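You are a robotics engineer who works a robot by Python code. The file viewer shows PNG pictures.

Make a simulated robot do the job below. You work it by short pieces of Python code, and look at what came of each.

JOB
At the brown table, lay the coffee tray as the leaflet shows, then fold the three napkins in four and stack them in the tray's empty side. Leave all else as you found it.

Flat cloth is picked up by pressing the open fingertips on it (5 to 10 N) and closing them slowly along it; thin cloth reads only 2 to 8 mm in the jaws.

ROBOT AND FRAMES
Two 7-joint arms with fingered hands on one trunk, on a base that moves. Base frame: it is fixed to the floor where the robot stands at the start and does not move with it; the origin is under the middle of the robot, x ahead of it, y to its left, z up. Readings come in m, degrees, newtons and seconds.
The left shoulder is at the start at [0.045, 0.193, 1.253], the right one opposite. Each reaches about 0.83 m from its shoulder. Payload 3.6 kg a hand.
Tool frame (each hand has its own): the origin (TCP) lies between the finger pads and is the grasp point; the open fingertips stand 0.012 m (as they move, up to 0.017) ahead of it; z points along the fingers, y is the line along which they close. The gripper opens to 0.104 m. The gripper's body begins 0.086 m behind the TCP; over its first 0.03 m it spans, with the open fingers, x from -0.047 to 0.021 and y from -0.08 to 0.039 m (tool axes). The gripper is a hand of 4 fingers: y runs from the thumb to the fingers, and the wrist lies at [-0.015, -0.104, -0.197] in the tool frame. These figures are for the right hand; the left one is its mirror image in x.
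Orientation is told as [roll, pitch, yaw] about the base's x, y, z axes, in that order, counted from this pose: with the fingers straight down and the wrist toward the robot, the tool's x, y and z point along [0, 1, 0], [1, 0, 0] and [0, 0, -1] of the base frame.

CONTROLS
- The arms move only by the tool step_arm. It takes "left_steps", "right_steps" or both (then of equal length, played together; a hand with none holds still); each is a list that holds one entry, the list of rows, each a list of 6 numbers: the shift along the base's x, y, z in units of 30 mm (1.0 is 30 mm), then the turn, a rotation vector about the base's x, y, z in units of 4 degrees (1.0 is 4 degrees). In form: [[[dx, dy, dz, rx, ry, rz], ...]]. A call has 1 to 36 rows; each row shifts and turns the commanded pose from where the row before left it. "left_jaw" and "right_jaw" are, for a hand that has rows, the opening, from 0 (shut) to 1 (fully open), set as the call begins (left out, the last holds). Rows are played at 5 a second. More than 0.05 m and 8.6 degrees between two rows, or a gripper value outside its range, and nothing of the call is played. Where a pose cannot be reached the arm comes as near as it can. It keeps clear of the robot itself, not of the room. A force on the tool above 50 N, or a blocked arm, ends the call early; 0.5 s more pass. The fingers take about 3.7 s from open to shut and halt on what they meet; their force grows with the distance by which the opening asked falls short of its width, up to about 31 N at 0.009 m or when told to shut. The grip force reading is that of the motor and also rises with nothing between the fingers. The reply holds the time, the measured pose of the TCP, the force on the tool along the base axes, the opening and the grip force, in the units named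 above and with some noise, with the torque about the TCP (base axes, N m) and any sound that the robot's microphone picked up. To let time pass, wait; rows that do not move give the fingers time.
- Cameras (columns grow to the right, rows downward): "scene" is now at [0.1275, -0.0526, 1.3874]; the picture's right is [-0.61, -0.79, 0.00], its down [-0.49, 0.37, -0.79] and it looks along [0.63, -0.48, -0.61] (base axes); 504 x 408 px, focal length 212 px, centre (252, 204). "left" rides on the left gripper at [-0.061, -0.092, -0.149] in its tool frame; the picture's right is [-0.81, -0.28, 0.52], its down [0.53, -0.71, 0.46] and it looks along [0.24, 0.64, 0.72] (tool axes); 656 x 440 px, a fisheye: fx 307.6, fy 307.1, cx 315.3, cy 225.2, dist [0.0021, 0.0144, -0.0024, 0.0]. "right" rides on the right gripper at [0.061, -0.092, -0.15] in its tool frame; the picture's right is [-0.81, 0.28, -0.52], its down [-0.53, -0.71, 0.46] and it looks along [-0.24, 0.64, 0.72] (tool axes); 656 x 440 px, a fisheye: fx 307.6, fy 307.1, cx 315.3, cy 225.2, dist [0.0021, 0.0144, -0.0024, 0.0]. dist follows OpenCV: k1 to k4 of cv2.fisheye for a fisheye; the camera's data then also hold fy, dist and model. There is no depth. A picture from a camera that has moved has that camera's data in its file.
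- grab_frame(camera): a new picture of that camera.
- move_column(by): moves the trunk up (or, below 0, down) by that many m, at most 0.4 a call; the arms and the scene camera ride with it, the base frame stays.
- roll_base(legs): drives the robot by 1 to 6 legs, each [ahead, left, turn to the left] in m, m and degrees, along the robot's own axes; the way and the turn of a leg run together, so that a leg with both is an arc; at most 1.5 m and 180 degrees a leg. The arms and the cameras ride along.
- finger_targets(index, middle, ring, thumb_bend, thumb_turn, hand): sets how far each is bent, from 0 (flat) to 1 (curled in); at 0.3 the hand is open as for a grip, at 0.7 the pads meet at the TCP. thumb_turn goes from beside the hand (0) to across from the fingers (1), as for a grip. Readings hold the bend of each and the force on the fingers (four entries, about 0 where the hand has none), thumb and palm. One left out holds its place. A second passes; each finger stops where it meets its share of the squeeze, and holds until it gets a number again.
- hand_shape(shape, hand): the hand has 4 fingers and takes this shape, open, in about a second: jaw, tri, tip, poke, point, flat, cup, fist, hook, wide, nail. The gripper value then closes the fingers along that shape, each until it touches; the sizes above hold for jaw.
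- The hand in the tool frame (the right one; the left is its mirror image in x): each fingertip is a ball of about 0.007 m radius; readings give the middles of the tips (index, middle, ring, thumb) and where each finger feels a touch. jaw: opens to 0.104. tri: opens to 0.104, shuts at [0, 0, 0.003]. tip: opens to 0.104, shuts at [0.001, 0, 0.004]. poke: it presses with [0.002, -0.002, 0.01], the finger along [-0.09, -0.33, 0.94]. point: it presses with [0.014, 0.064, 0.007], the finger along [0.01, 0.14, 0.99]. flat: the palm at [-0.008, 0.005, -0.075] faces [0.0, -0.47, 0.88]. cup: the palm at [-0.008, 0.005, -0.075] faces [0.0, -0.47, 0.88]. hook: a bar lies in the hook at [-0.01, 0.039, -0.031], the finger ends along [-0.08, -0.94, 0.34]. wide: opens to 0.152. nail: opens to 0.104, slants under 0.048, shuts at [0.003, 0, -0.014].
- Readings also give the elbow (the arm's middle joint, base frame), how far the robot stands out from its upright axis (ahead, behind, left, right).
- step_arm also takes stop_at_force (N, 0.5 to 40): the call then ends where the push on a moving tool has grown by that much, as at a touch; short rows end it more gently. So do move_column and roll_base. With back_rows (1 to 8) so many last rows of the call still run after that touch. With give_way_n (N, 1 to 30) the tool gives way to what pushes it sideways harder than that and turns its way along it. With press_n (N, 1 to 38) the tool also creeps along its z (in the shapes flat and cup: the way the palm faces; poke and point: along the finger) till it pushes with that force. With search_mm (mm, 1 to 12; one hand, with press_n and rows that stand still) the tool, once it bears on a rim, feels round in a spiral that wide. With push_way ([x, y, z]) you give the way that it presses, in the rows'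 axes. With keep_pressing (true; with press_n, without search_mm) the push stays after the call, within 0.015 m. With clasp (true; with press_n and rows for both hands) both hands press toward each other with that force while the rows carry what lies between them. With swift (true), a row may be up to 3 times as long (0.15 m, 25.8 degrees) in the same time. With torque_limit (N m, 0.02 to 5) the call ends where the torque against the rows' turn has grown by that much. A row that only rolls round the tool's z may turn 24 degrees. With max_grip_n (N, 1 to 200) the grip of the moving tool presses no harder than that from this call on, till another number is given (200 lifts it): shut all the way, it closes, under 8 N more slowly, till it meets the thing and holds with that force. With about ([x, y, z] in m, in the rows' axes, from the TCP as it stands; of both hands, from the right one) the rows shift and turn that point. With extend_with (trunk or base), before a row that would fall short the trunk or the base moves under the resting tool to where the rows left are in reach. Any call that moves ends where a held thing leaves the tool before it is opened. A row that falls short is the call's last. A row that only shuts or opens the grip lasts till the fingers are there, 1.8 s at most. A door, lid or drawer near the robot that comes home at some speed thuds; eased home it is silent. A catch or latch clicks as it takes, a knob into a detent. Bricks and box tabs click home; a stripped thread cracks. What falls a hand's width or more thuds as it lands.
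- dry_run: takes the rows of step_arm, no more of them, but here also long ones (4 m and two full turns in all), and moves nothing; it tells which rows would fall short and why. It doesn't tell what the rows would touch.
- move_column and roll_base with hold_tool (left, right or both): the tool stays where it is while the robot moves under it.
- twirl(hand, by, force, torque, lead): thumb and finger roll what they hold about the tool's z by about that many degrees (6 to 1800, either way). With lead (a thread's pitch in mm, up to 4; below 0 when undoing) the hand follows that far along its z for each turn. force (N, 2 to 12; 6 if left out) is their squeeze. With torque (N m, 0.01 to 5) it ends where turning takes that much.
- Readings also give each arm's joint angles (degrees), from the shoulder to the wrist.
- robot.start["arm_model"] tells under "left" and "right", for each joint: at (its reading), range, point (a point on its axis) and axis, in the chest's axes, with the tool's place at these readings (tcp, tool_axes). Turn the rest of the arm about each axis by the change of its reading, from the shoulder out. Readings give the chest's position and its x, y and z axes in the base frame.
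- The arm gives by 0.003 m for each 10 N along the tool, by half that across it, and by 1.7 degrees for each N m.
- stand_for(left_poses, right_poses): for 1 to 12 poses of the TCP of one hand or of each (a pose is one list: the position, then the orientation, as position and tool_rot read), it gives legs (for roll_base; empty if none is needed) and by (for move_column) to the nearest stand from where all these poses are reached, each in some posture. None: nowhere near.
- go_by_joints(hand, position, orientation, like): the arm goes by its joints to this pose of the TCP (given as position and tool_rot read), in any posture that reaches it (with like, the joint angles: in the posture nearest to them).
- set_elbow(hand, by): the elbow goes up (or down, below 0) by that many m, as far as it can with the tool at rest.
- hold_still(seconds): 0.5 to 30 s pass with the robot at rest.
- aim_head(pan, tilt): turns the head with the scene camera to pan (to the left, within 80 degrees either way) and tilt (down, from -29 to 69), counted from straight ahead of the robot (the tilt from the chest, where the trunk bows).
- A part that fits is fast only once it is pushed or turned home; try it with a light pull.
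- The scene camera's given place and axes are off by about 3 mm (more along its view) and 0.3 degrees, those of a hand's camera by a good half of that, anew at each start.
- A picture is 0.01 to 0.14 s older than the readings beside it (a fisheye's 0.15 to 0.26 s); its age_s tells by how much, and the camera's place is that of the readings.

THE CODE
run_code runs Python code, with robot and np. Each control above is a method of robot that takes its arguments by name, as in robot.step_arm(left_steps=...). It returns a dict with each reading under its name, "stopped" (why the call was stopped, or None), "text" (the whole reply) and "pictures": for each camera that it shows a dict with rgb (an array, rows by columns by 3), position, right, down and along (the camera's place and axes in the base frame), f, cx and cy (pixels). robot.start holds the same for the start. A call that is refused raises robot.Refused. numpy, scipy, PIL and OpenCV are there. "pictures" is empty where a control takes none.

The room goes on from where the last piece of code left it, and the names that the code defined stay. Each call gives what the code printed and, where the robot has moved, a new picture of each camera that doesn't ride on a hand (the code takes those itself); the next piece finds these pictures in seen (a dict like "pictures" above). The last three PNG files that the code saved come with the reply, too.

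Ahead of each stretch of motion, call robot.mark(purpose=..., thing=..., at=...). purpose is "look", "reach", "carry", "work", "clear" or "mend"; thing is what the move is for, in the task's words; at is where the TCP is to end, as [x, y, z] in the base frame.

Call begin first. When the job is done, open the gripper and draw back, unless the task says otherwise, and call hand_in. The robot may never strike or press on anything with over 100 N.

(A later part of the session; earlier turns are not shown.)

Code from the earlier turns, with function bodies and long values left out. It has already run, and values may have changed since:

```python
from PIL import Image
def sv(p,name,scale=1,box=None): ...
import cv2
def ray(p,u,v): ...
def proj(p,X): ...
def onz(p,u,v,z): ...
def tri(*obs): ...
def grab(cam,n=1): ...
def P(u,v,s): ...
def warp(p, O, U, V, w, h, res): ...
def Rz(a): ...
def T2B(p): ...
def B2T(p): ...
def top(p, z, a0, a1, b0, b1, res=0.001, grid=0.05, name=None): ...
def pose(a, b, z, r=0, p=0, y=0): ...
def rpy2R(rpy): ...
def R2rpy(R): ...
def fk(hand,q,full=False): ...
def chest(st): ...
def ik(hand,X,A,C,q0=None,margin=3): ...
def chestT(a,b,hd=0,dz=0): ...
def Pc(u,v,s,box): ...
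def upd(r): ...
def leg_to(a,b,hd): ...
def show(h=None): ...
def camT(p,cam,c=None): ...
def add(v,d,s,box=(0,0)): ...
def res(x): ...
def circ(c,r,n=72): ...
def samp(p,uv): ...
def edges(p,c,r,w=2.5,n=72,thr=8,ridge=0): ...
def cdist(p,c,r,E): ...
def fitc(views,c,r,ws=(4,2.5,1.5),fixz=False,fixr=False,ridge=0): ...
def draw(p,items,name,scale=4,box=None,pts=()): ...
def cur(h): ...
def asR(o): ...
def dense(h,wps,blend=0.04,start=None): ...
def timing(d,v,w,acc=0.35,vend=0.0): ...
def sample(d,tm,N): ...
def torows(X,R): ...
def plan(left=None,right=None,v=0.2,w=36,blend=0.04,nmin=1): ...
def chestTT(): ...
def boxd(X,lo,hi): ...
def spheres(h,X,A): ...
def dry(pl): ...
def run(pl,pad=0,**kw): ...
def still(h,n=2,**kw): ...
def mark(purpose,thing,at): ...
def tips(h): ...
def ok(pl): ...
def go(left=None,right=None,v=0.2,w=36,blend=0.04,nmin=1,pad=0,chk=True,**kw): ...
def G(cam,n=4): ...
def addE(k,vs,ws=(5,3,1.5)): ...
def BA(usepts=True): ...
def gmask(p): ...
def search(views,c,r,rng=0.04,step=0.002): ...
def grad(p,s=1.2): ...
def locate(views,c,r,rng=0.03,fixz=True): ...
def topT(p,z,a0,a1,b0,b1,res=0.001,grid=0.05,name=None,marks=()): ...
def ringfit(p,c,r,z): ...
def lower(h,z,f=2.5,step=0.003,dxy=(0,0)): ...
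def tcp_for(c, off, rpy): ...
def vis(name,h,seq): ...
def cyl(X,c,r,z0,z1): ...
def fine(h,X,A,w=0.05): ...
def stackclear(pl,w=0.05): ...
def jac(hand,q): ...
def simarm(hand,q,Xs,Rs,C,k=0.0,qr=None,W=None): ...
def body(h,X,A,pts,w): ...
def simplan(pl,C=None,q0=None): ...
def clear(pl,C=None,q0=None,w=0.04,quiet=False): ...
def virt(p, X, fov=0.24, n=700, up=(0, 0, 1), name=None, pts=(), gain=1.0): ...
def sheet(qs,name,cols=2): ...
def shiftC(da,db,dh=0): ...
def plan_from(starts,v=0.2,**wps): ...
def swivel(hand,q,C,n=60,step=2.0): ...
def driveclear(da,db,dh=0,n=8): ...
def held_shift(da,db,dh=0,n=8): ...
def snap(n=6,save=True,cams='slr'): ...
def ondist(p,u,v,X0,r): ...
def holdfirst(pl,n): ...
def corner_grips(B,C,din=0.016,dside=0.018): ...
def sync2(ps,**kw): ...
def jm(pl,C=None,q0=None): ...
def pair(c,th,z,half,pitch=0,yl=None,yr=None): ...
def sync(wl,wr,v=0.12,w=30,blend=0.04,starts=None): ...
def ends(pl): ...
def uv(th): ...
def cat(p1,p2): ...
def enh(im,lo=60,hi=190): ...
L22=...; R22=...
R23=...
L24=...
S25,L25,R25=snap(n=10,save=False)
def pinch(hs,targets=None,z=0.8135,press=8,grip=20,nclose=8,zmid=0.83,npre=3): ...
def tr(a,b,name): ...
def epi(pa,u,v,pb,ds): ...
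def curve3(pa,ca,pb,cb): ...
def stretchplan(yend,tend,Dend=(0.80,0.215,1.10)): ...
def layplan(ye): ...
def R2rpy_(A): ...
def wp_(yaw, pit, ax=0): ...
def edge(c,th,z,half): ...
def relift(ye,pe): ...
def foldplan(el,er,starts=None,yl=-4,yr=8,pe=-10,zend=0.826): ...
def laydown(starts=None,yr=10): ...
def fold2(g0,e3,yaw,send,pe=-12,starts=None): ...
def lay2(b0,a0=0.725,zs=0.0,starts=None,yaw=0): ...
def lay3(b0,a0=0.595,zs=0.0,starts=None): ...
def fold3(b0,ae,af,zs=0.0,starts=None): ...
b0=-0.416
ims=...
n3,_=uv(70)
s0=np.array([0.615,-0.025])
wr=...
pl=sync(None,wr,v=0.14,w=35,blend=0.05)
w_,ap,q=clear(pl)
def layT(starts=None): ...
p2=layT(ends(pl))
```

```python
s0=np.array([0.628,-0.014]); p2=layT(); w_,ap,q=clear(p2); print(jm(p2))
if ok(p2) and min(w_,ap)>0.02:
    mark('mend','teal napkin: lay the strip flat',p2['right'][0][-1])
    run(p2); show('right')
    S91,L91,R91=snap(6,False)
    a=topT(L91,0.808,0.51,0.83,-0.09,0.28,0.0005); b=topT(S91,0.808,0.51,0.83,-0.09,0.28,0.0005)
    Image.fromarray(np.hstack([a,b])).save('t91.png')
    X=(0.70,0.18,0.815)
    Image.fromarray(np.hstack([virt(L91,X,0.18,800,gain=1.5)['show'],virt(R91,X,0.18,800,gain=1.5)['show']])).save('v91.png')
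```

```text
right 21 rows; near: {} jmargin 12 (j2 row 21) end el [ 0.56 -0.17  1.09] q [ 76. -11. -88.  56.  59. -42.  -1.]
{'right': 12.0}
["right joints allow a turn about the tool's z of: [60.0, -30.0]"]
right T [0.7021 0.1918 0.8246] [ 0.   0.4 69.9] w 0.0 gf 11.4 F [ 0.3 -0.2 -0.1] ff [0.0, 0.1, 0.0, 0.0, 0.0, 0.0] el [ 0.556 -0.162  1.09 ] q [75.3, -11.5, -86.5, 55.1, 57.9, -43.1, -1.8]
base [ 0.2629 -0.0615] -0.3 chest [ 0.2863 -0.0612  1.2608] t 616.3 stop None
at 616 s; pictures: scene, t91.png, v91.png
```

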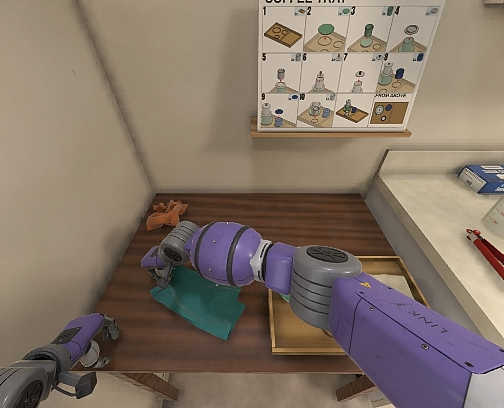

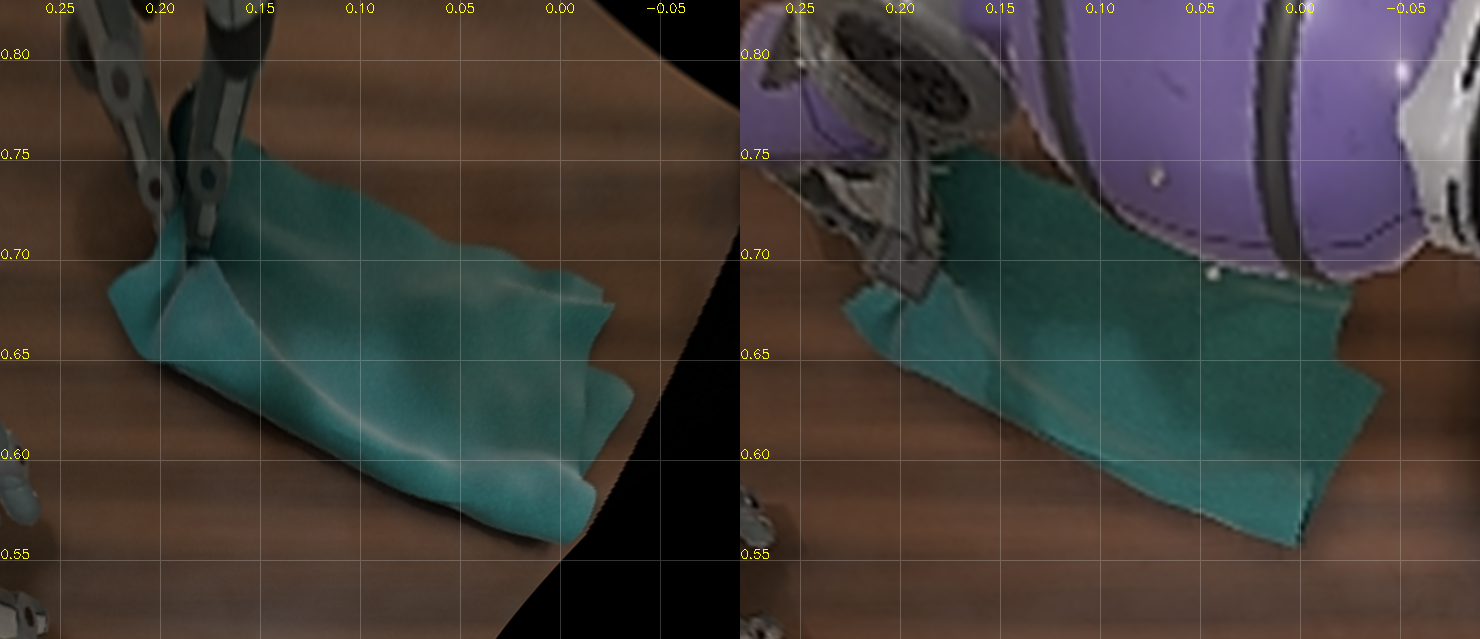

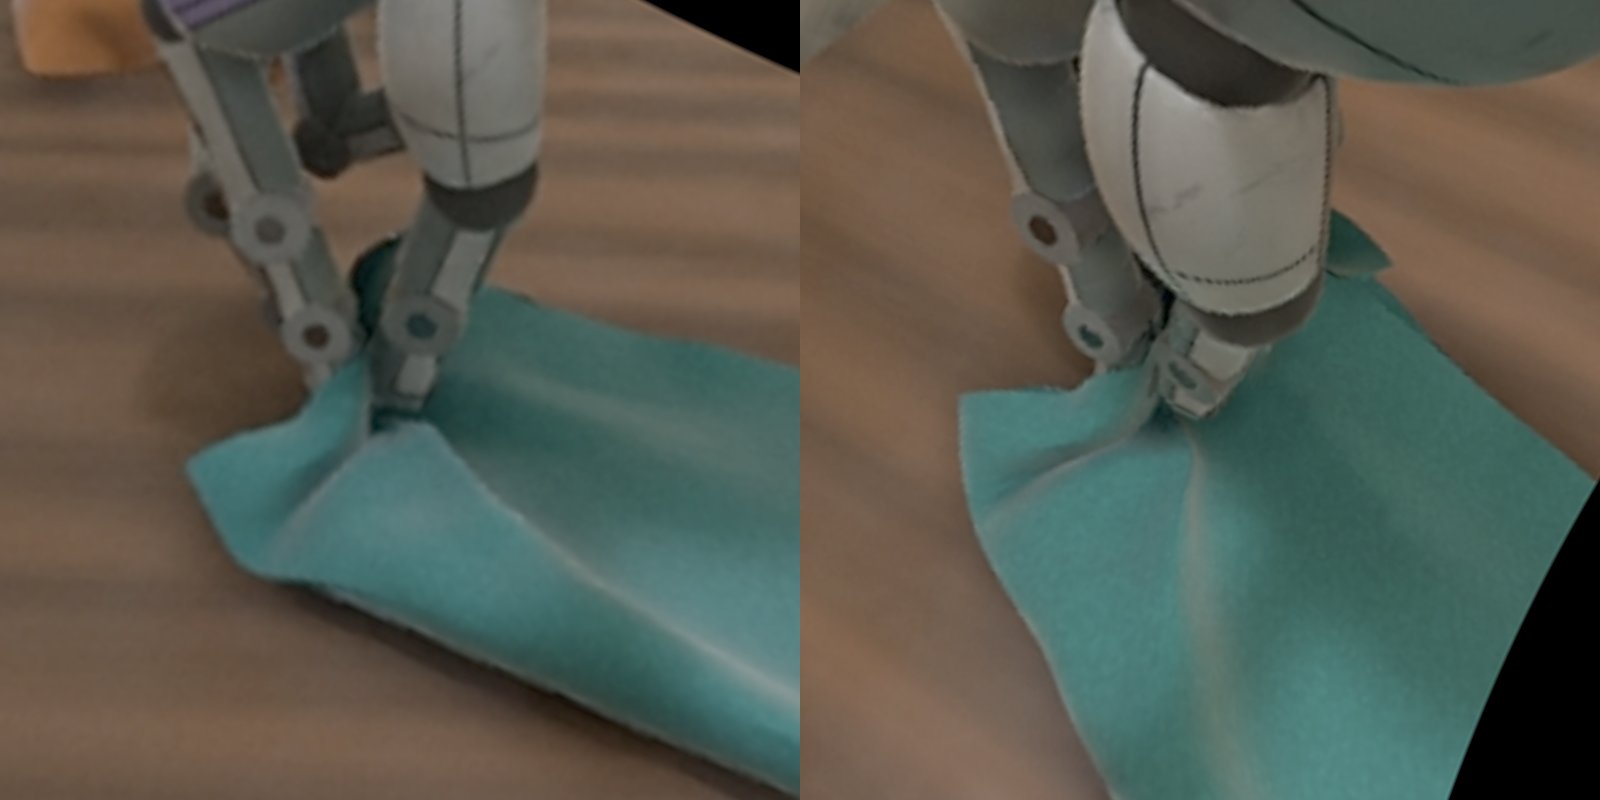

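```python
S,L,R=snap()
show(None)
```

```text
left T [0.5315 0.256  0.8457] [ 0.1  0.1 14. ] w 0.0278 gf 0.0 F [-0.1 -0.1 -0.2] ff [0.0, 0.0, 0.1, 0.1, 0.1, 0.0] el [0.14  0.231 1.007] q [-20.0, 16.8, 20.1, 138.3, 16.9, -66.5, 14.6]
right T [0.7021 0.1918 0.8246] [ 0.   0.4 69.9] w 0.0 gf 11.4 F [ 0.3 -0.2 -0.1] ff [0.0, 0.1, 0.0, 0.0, 0.0, 0.0] el [ 0.556 -0.162  1.09 ] q [75.3, -11.5, -86.5, 55.1, 57.9, -43.1, -1.8]
base [ 0.2629 -0.0615] -0.3 chest [ 0.2863 -0.0612  1.2608] t 616.3 stop None
at 616 s; pictures: s.png, l.png, r.png
```

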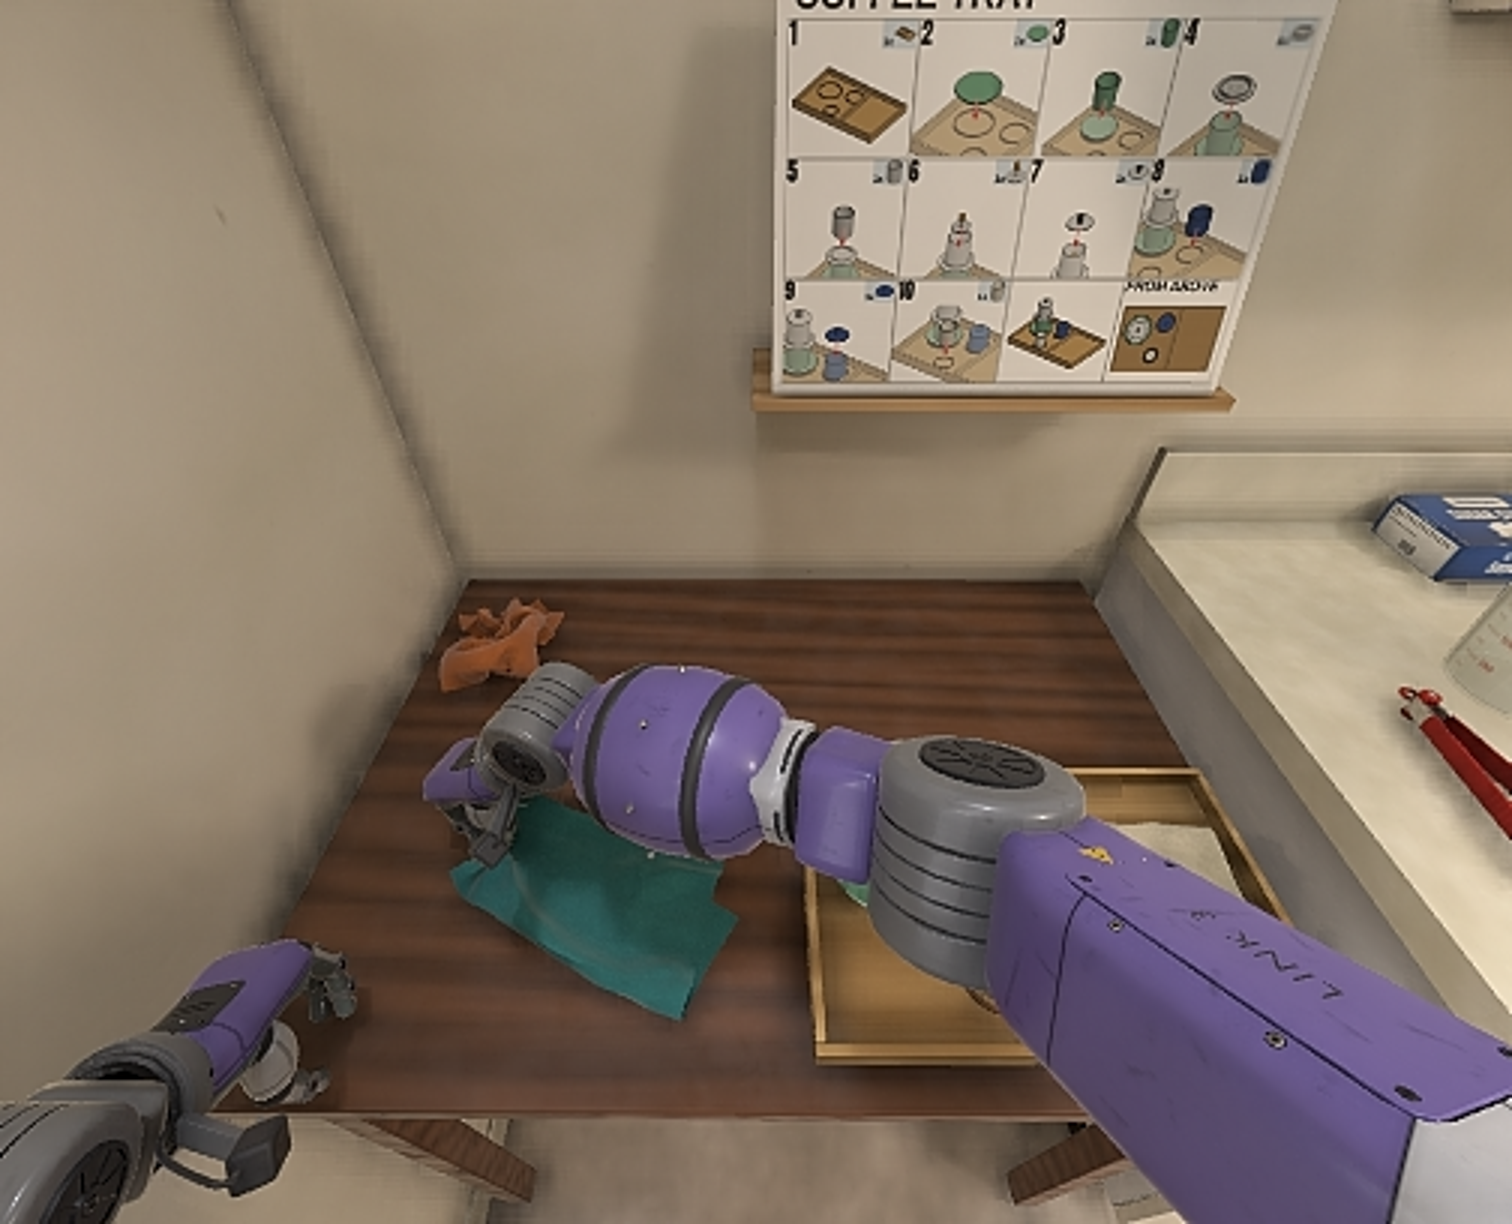

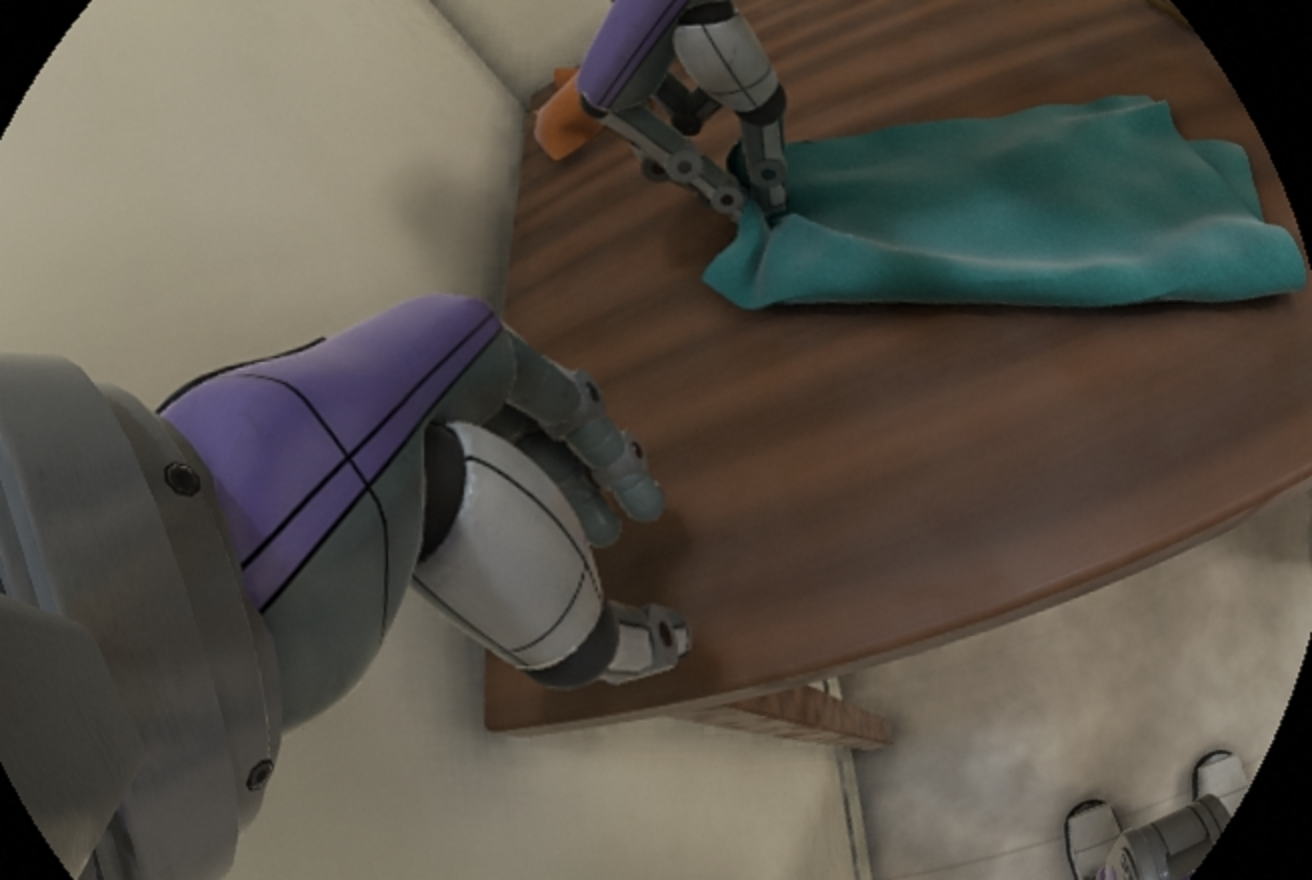

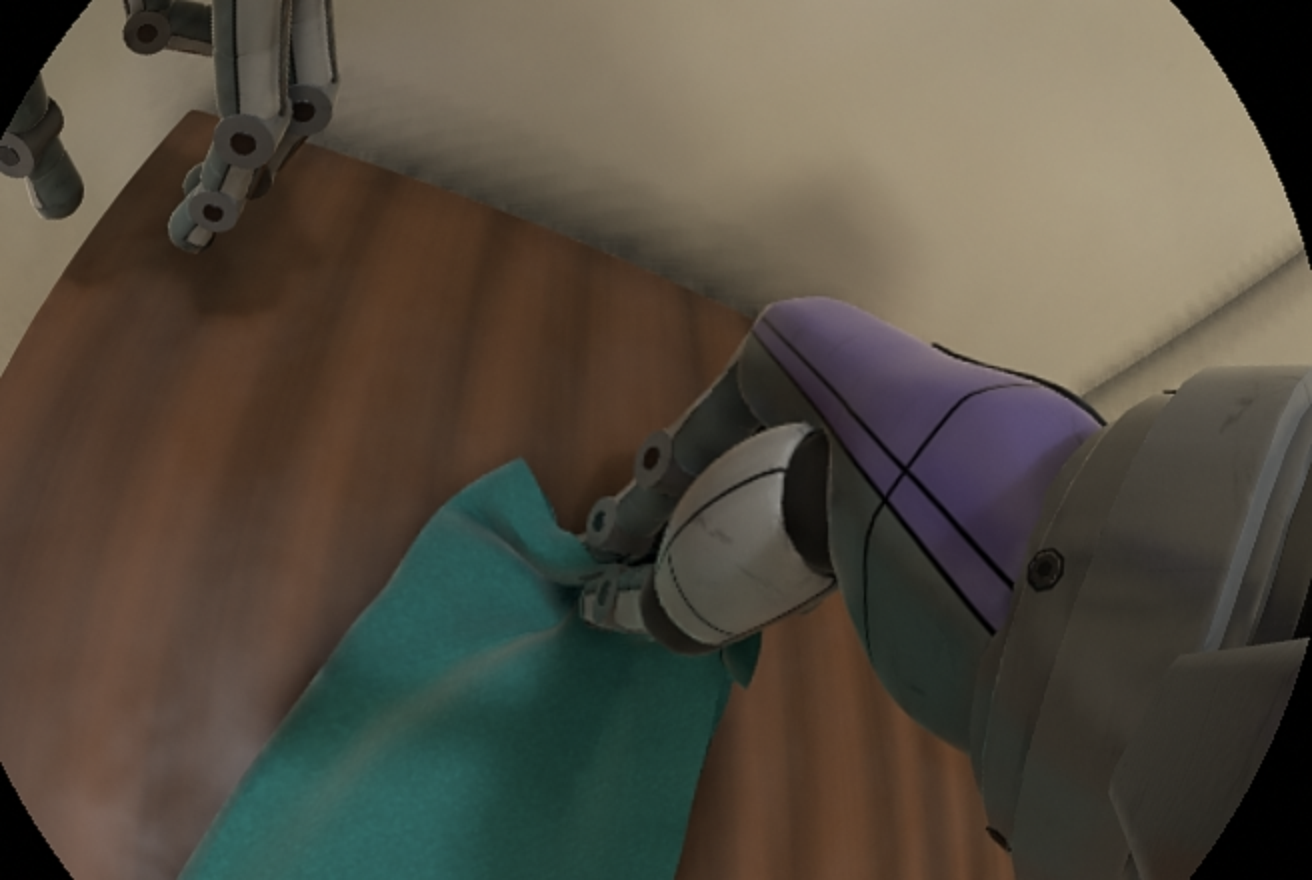

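```python
mark('clear','teal napkin',(0.64,-0.03,0.93))
still('right',3,right_jaw=0.3)
pl=sync(None,[((0.703,0.196,0.87),None),((0.68,0.12,0.93),(0,0,50)),((0.62,-0.02,0.93),(0,0,20))],v=0.13,w=40)
print(clear(pl)[:2],ok(pl))
run(pl); show(None)
S92,L92,R92=snap()
```

```text
['left_mean force: [-0.03, -0.03, -0.3]', 'right_mean force: [0.18, -0.21, -0.1]', "right joints allow a turn about the tool's z of: [60.0, -30.0]"] None
right 13 rows; near: {} jmargin 12 (j2 row 0) end el [ 0.54 -0.35  1.08] q [ 71.  24. -83. 128.  21. -94.  73.]
(0.093, np.float64(0.10106594826247459)) True
["right joints allow a turn about the tool's z of: [30.0, -240.0]"]
left T [0.5314 0.2562 0.8456] [ 0.   0.1 14. ] w 0.0278 gf 0.0 F [ 0.1 -0.2 -0.3] ff [0.0, 0.0, 0.0, 0.0, 0.0, 0.1] el [0.14  0.231 1.007] q [-20.0, 16.8, 20.1, 138.2, 17.0, -66.5, 14.6]
right T [ 0.6206 -0.0198  0.9306] [ 0.2  0.1 20.1] w 0.0319 gf 0.1 F [0.4 0.1 0. ] ff [0.1, 0.1, 0.1, 0.1, 0.0, 0.0] el [ 0.544 -0.355  1.078] q [71.7, 24.3, -82.8, 128.3, 21.4, -93.2, 72.7]
base [ 0.2629 -0.0614] -0.3 chest [ 0.2863 -0.061   1.2609] t 620.8 stop None
at 621 s; pictures: scene, s.png, l.png, r.png
```

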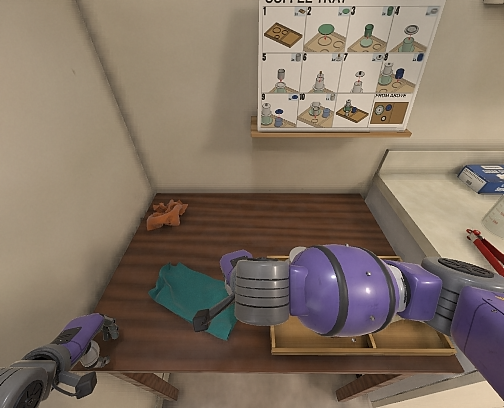

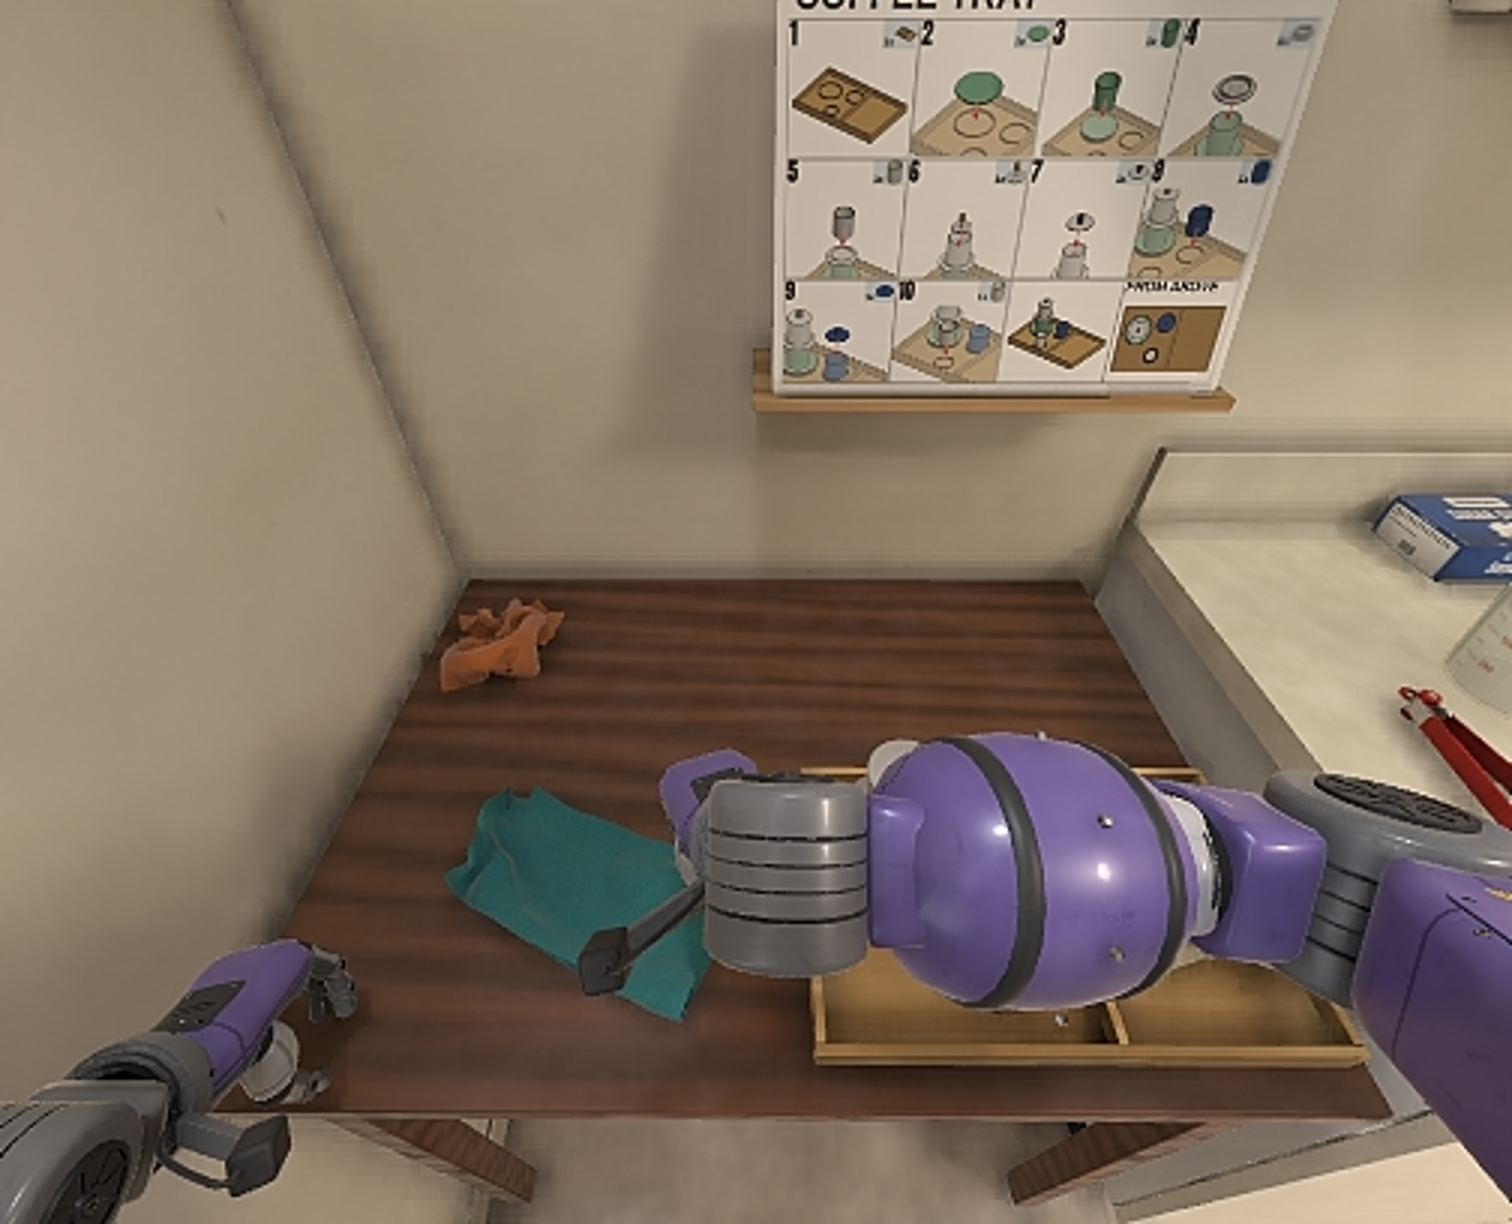

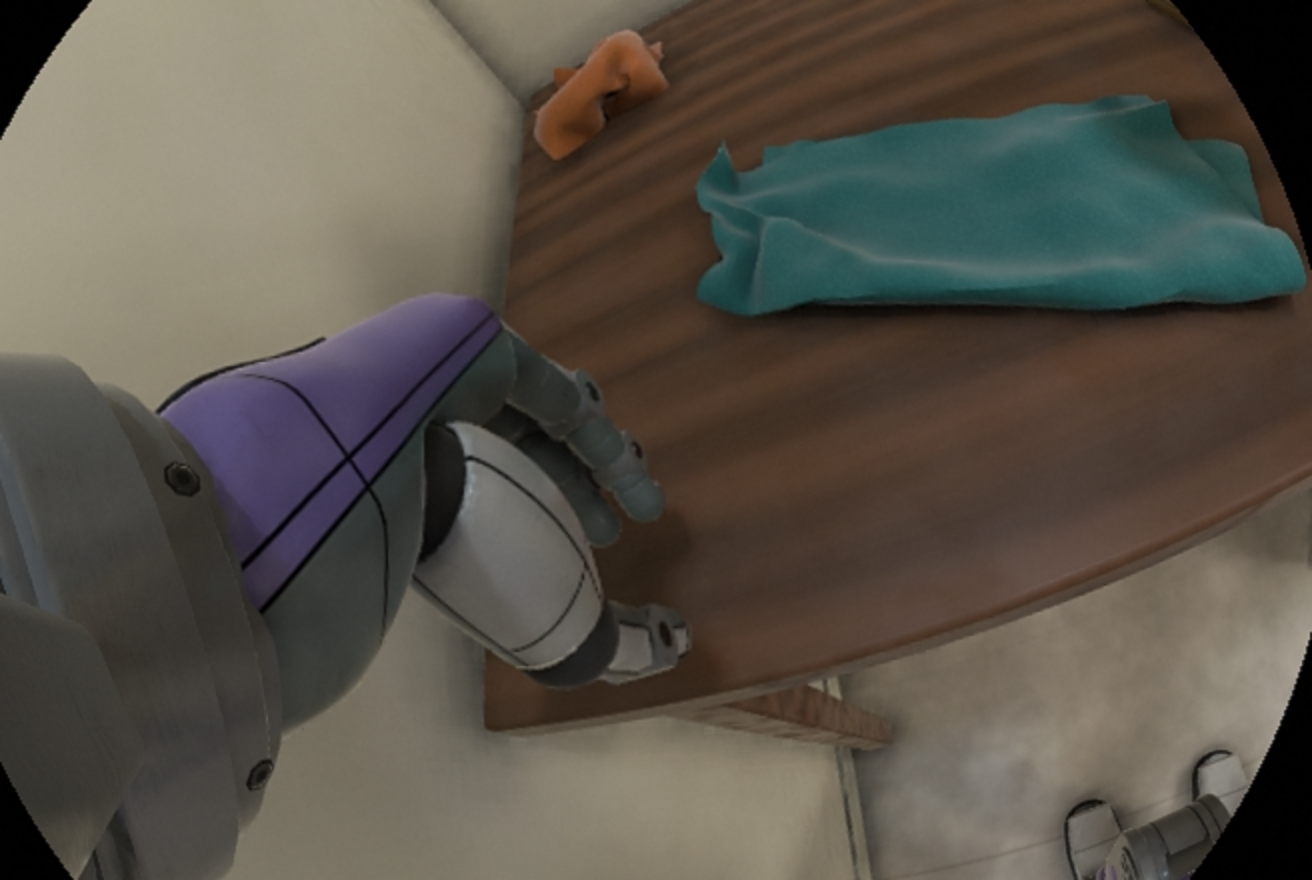

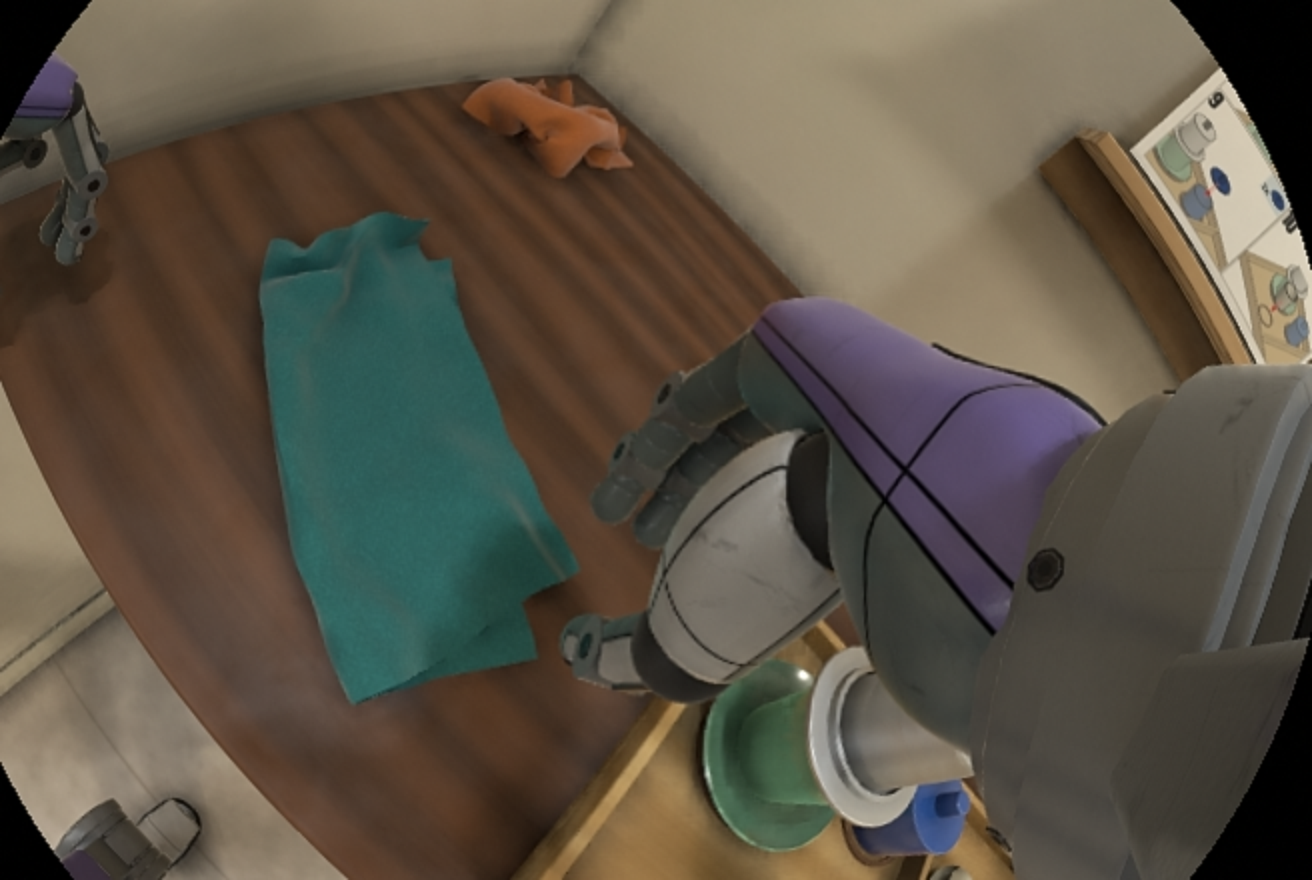

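```python
a=topT(R92,0.806,0.52,0.82,-0.08,0.28,res=0.0004,name='a.png')
b=topT(L92,0.806,0.52,0.82,-0.08,0.28,res=0.0004,name='b.png')
v=virt(R92,(0.68,0.10,0.806),0.36,1000,gain=1.4,name='c.png')
```

```text
at 621 s; pictures: a.png, b.png, c.png
```

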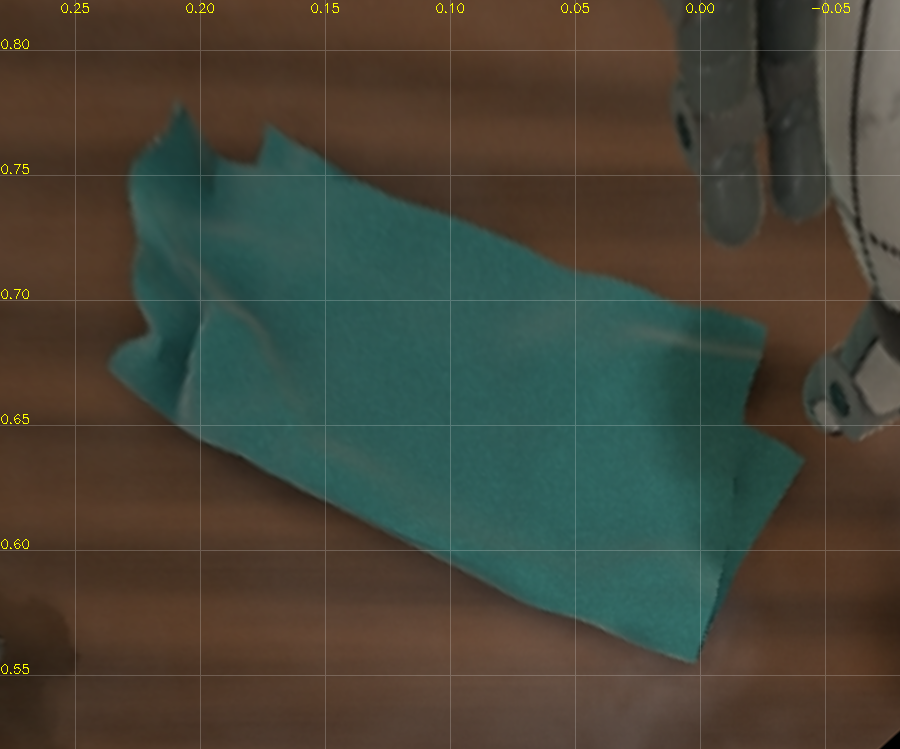

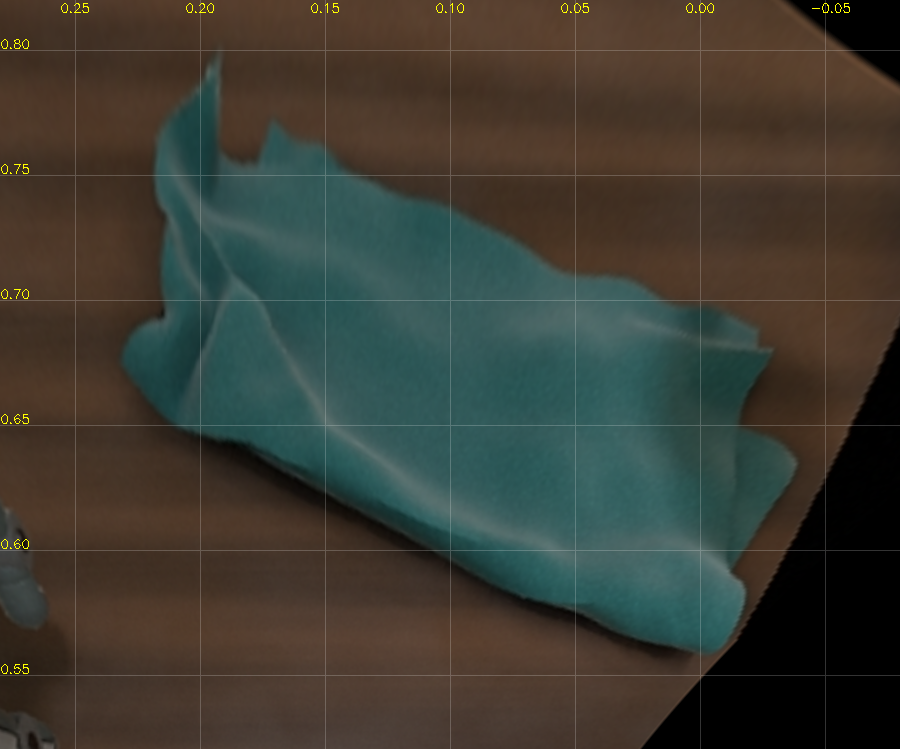

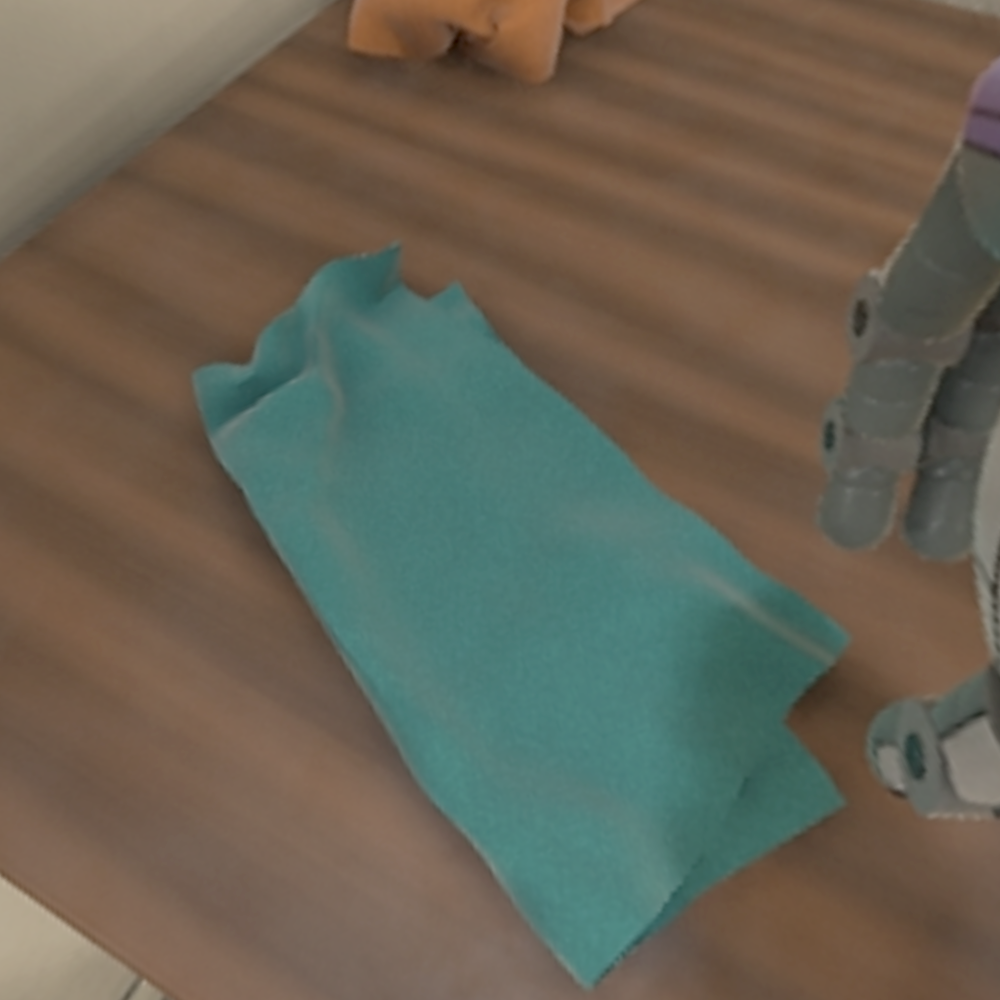

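```python
X0=(0.735,0.195,0.812)
vr=virt(R92,X0,0.16,800,gain=1.5); vl=virt(L92,X0,0.16,800,gain=1.5); vs=virt(S92,X0,0.16,800,gain=1.5)
Image.fromarray(vr['show']).save('a.png');Image.fromarray(vl['show']).save('b.png');Image.fromarray(vs['show']).save('c.png')
for p in (R92,L92,S92): print(np.round(p['position'],3))
```

```text
[0.514 0.006 1.081]
[0.457 0.172 0.995]
[ 0.4   -0.06   1.384]
at 621 s; pictures: a.png, b.png, c.png
```

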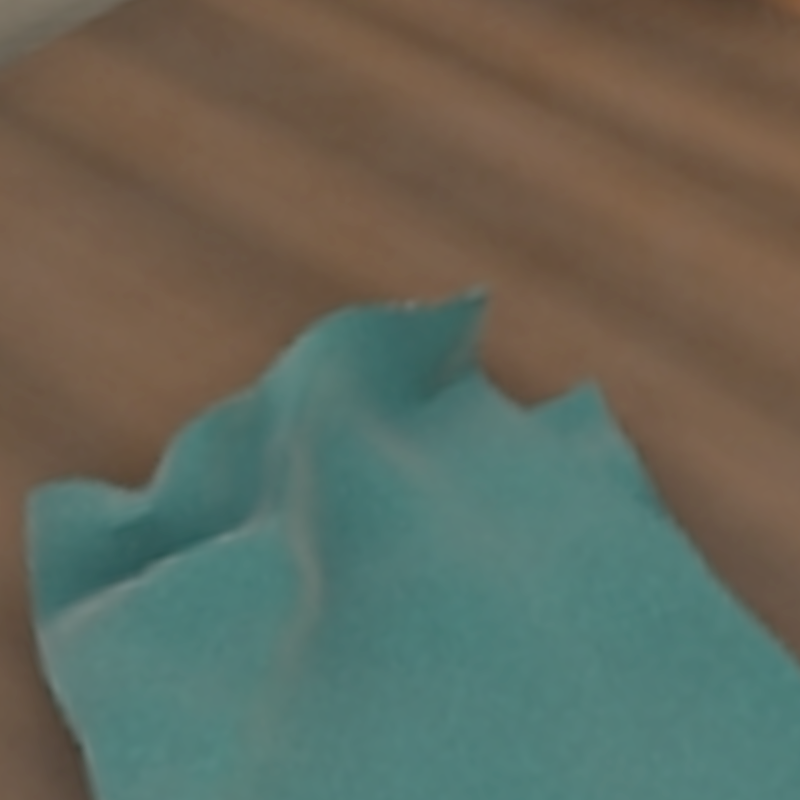

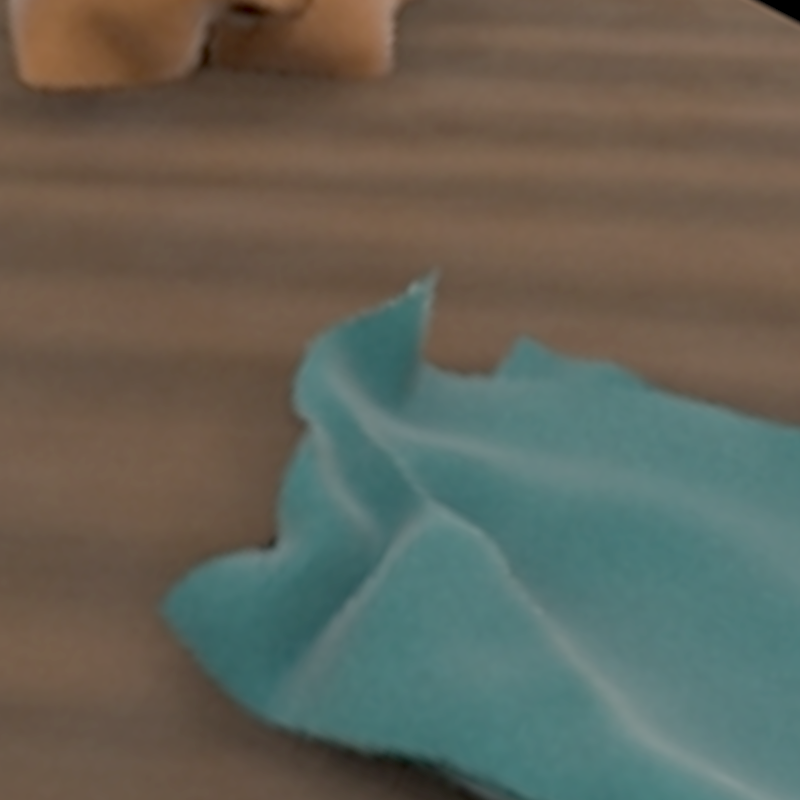

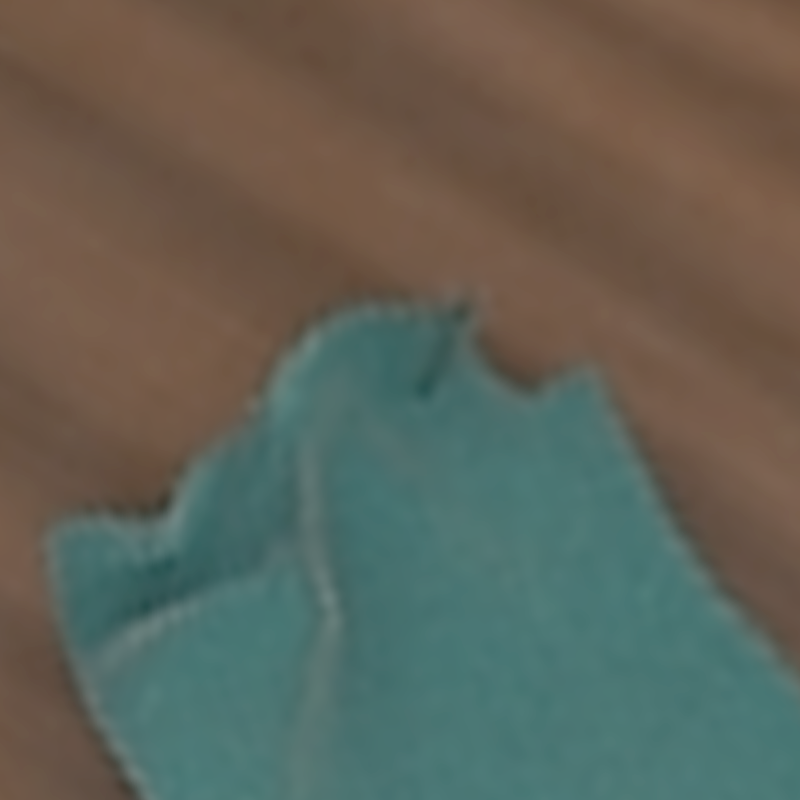

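```python
print('tip',tri((vr,488,288),(vl,436,272),(vs,478,292)))
print('lowcorner',tri((vr,594,384),(vl,524,339),(vs,593,372)))
print('base',tri((vr,478,368),(vl,422,362)))
print('notch',tri((vr,527,410),(vl,495,378),(vs,532,398)))
print('peak',tri((vr,275,520),(vl,430,505)))
curve3(vr,[(440,301),(400,303),(360,305),(325,320),(295,345),(265,380),(220,405),(175,440),(155,480)],vl,[(436,272),(400,297),(360,317),(325,335),(303,365),(296,395),(305,425),(285,470),(279,520),(275,547)])
X1=(0.675,-0.01,0.806)
wr_=virt(R92,X1,0.16,800,gain=1.5); wl_=virt(L92,X1,0.16,800,gain=1.5)
Image.fromarray(np.hstack([wr_['show'],wl_['show']])).save('a.png')
```

```text
tip (array([0.7546, 0.1896, 0.8311]), [0.0007, 0.0005, 0.0007])
lowcorner (array([0.7672, 0.1705, 0.808 ]), [0.0005, 0.0003, 0.0006])
base (array([0.7564, 0.1921, 0.8078]), [0.0, 0.0])
notch (array([0.7543, 0.1768, 0.8063]), [0.0006, 0.0005, 0.0005])
peak (array([0.6893, 0.1858, 0.8203]), [0.0003, 0.0003])
(440, 301) [426. 279.] [0.7414 0.1904 0.8363] [0.0, 0.0]
(400, 303) [436. 272.] [0.7266 0.1877 0.8463] [0.0002, 0.0002]
(360, 305) [436. 272.] [0.7151 0.1872 0.853 ] [0.0006, 0.0006]
(325, 320) [410. 290.] [0.71   0.1912 0.8515] [0.0, 0.0]
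(295, 345) [300. 377.] [0.7245 0.2134 0.8231] [0.0, 0.0]
(265, 380) [301. 413.] [0.7142 0.2118 0.8219] [0.0, 0.0]
(220, 405) [300. 436.] [0.7002 0.2099 0.8262] [0.0, 0.0]
(175, 440) [284. 481.] [0.6895 0.2115 0.8239] [0.0, 0.0]
(155, 480) [277. 532.] [0.6842 0.2121 0.8169] [0.0, 0.0]
at 621 s; pictures: a.png
```

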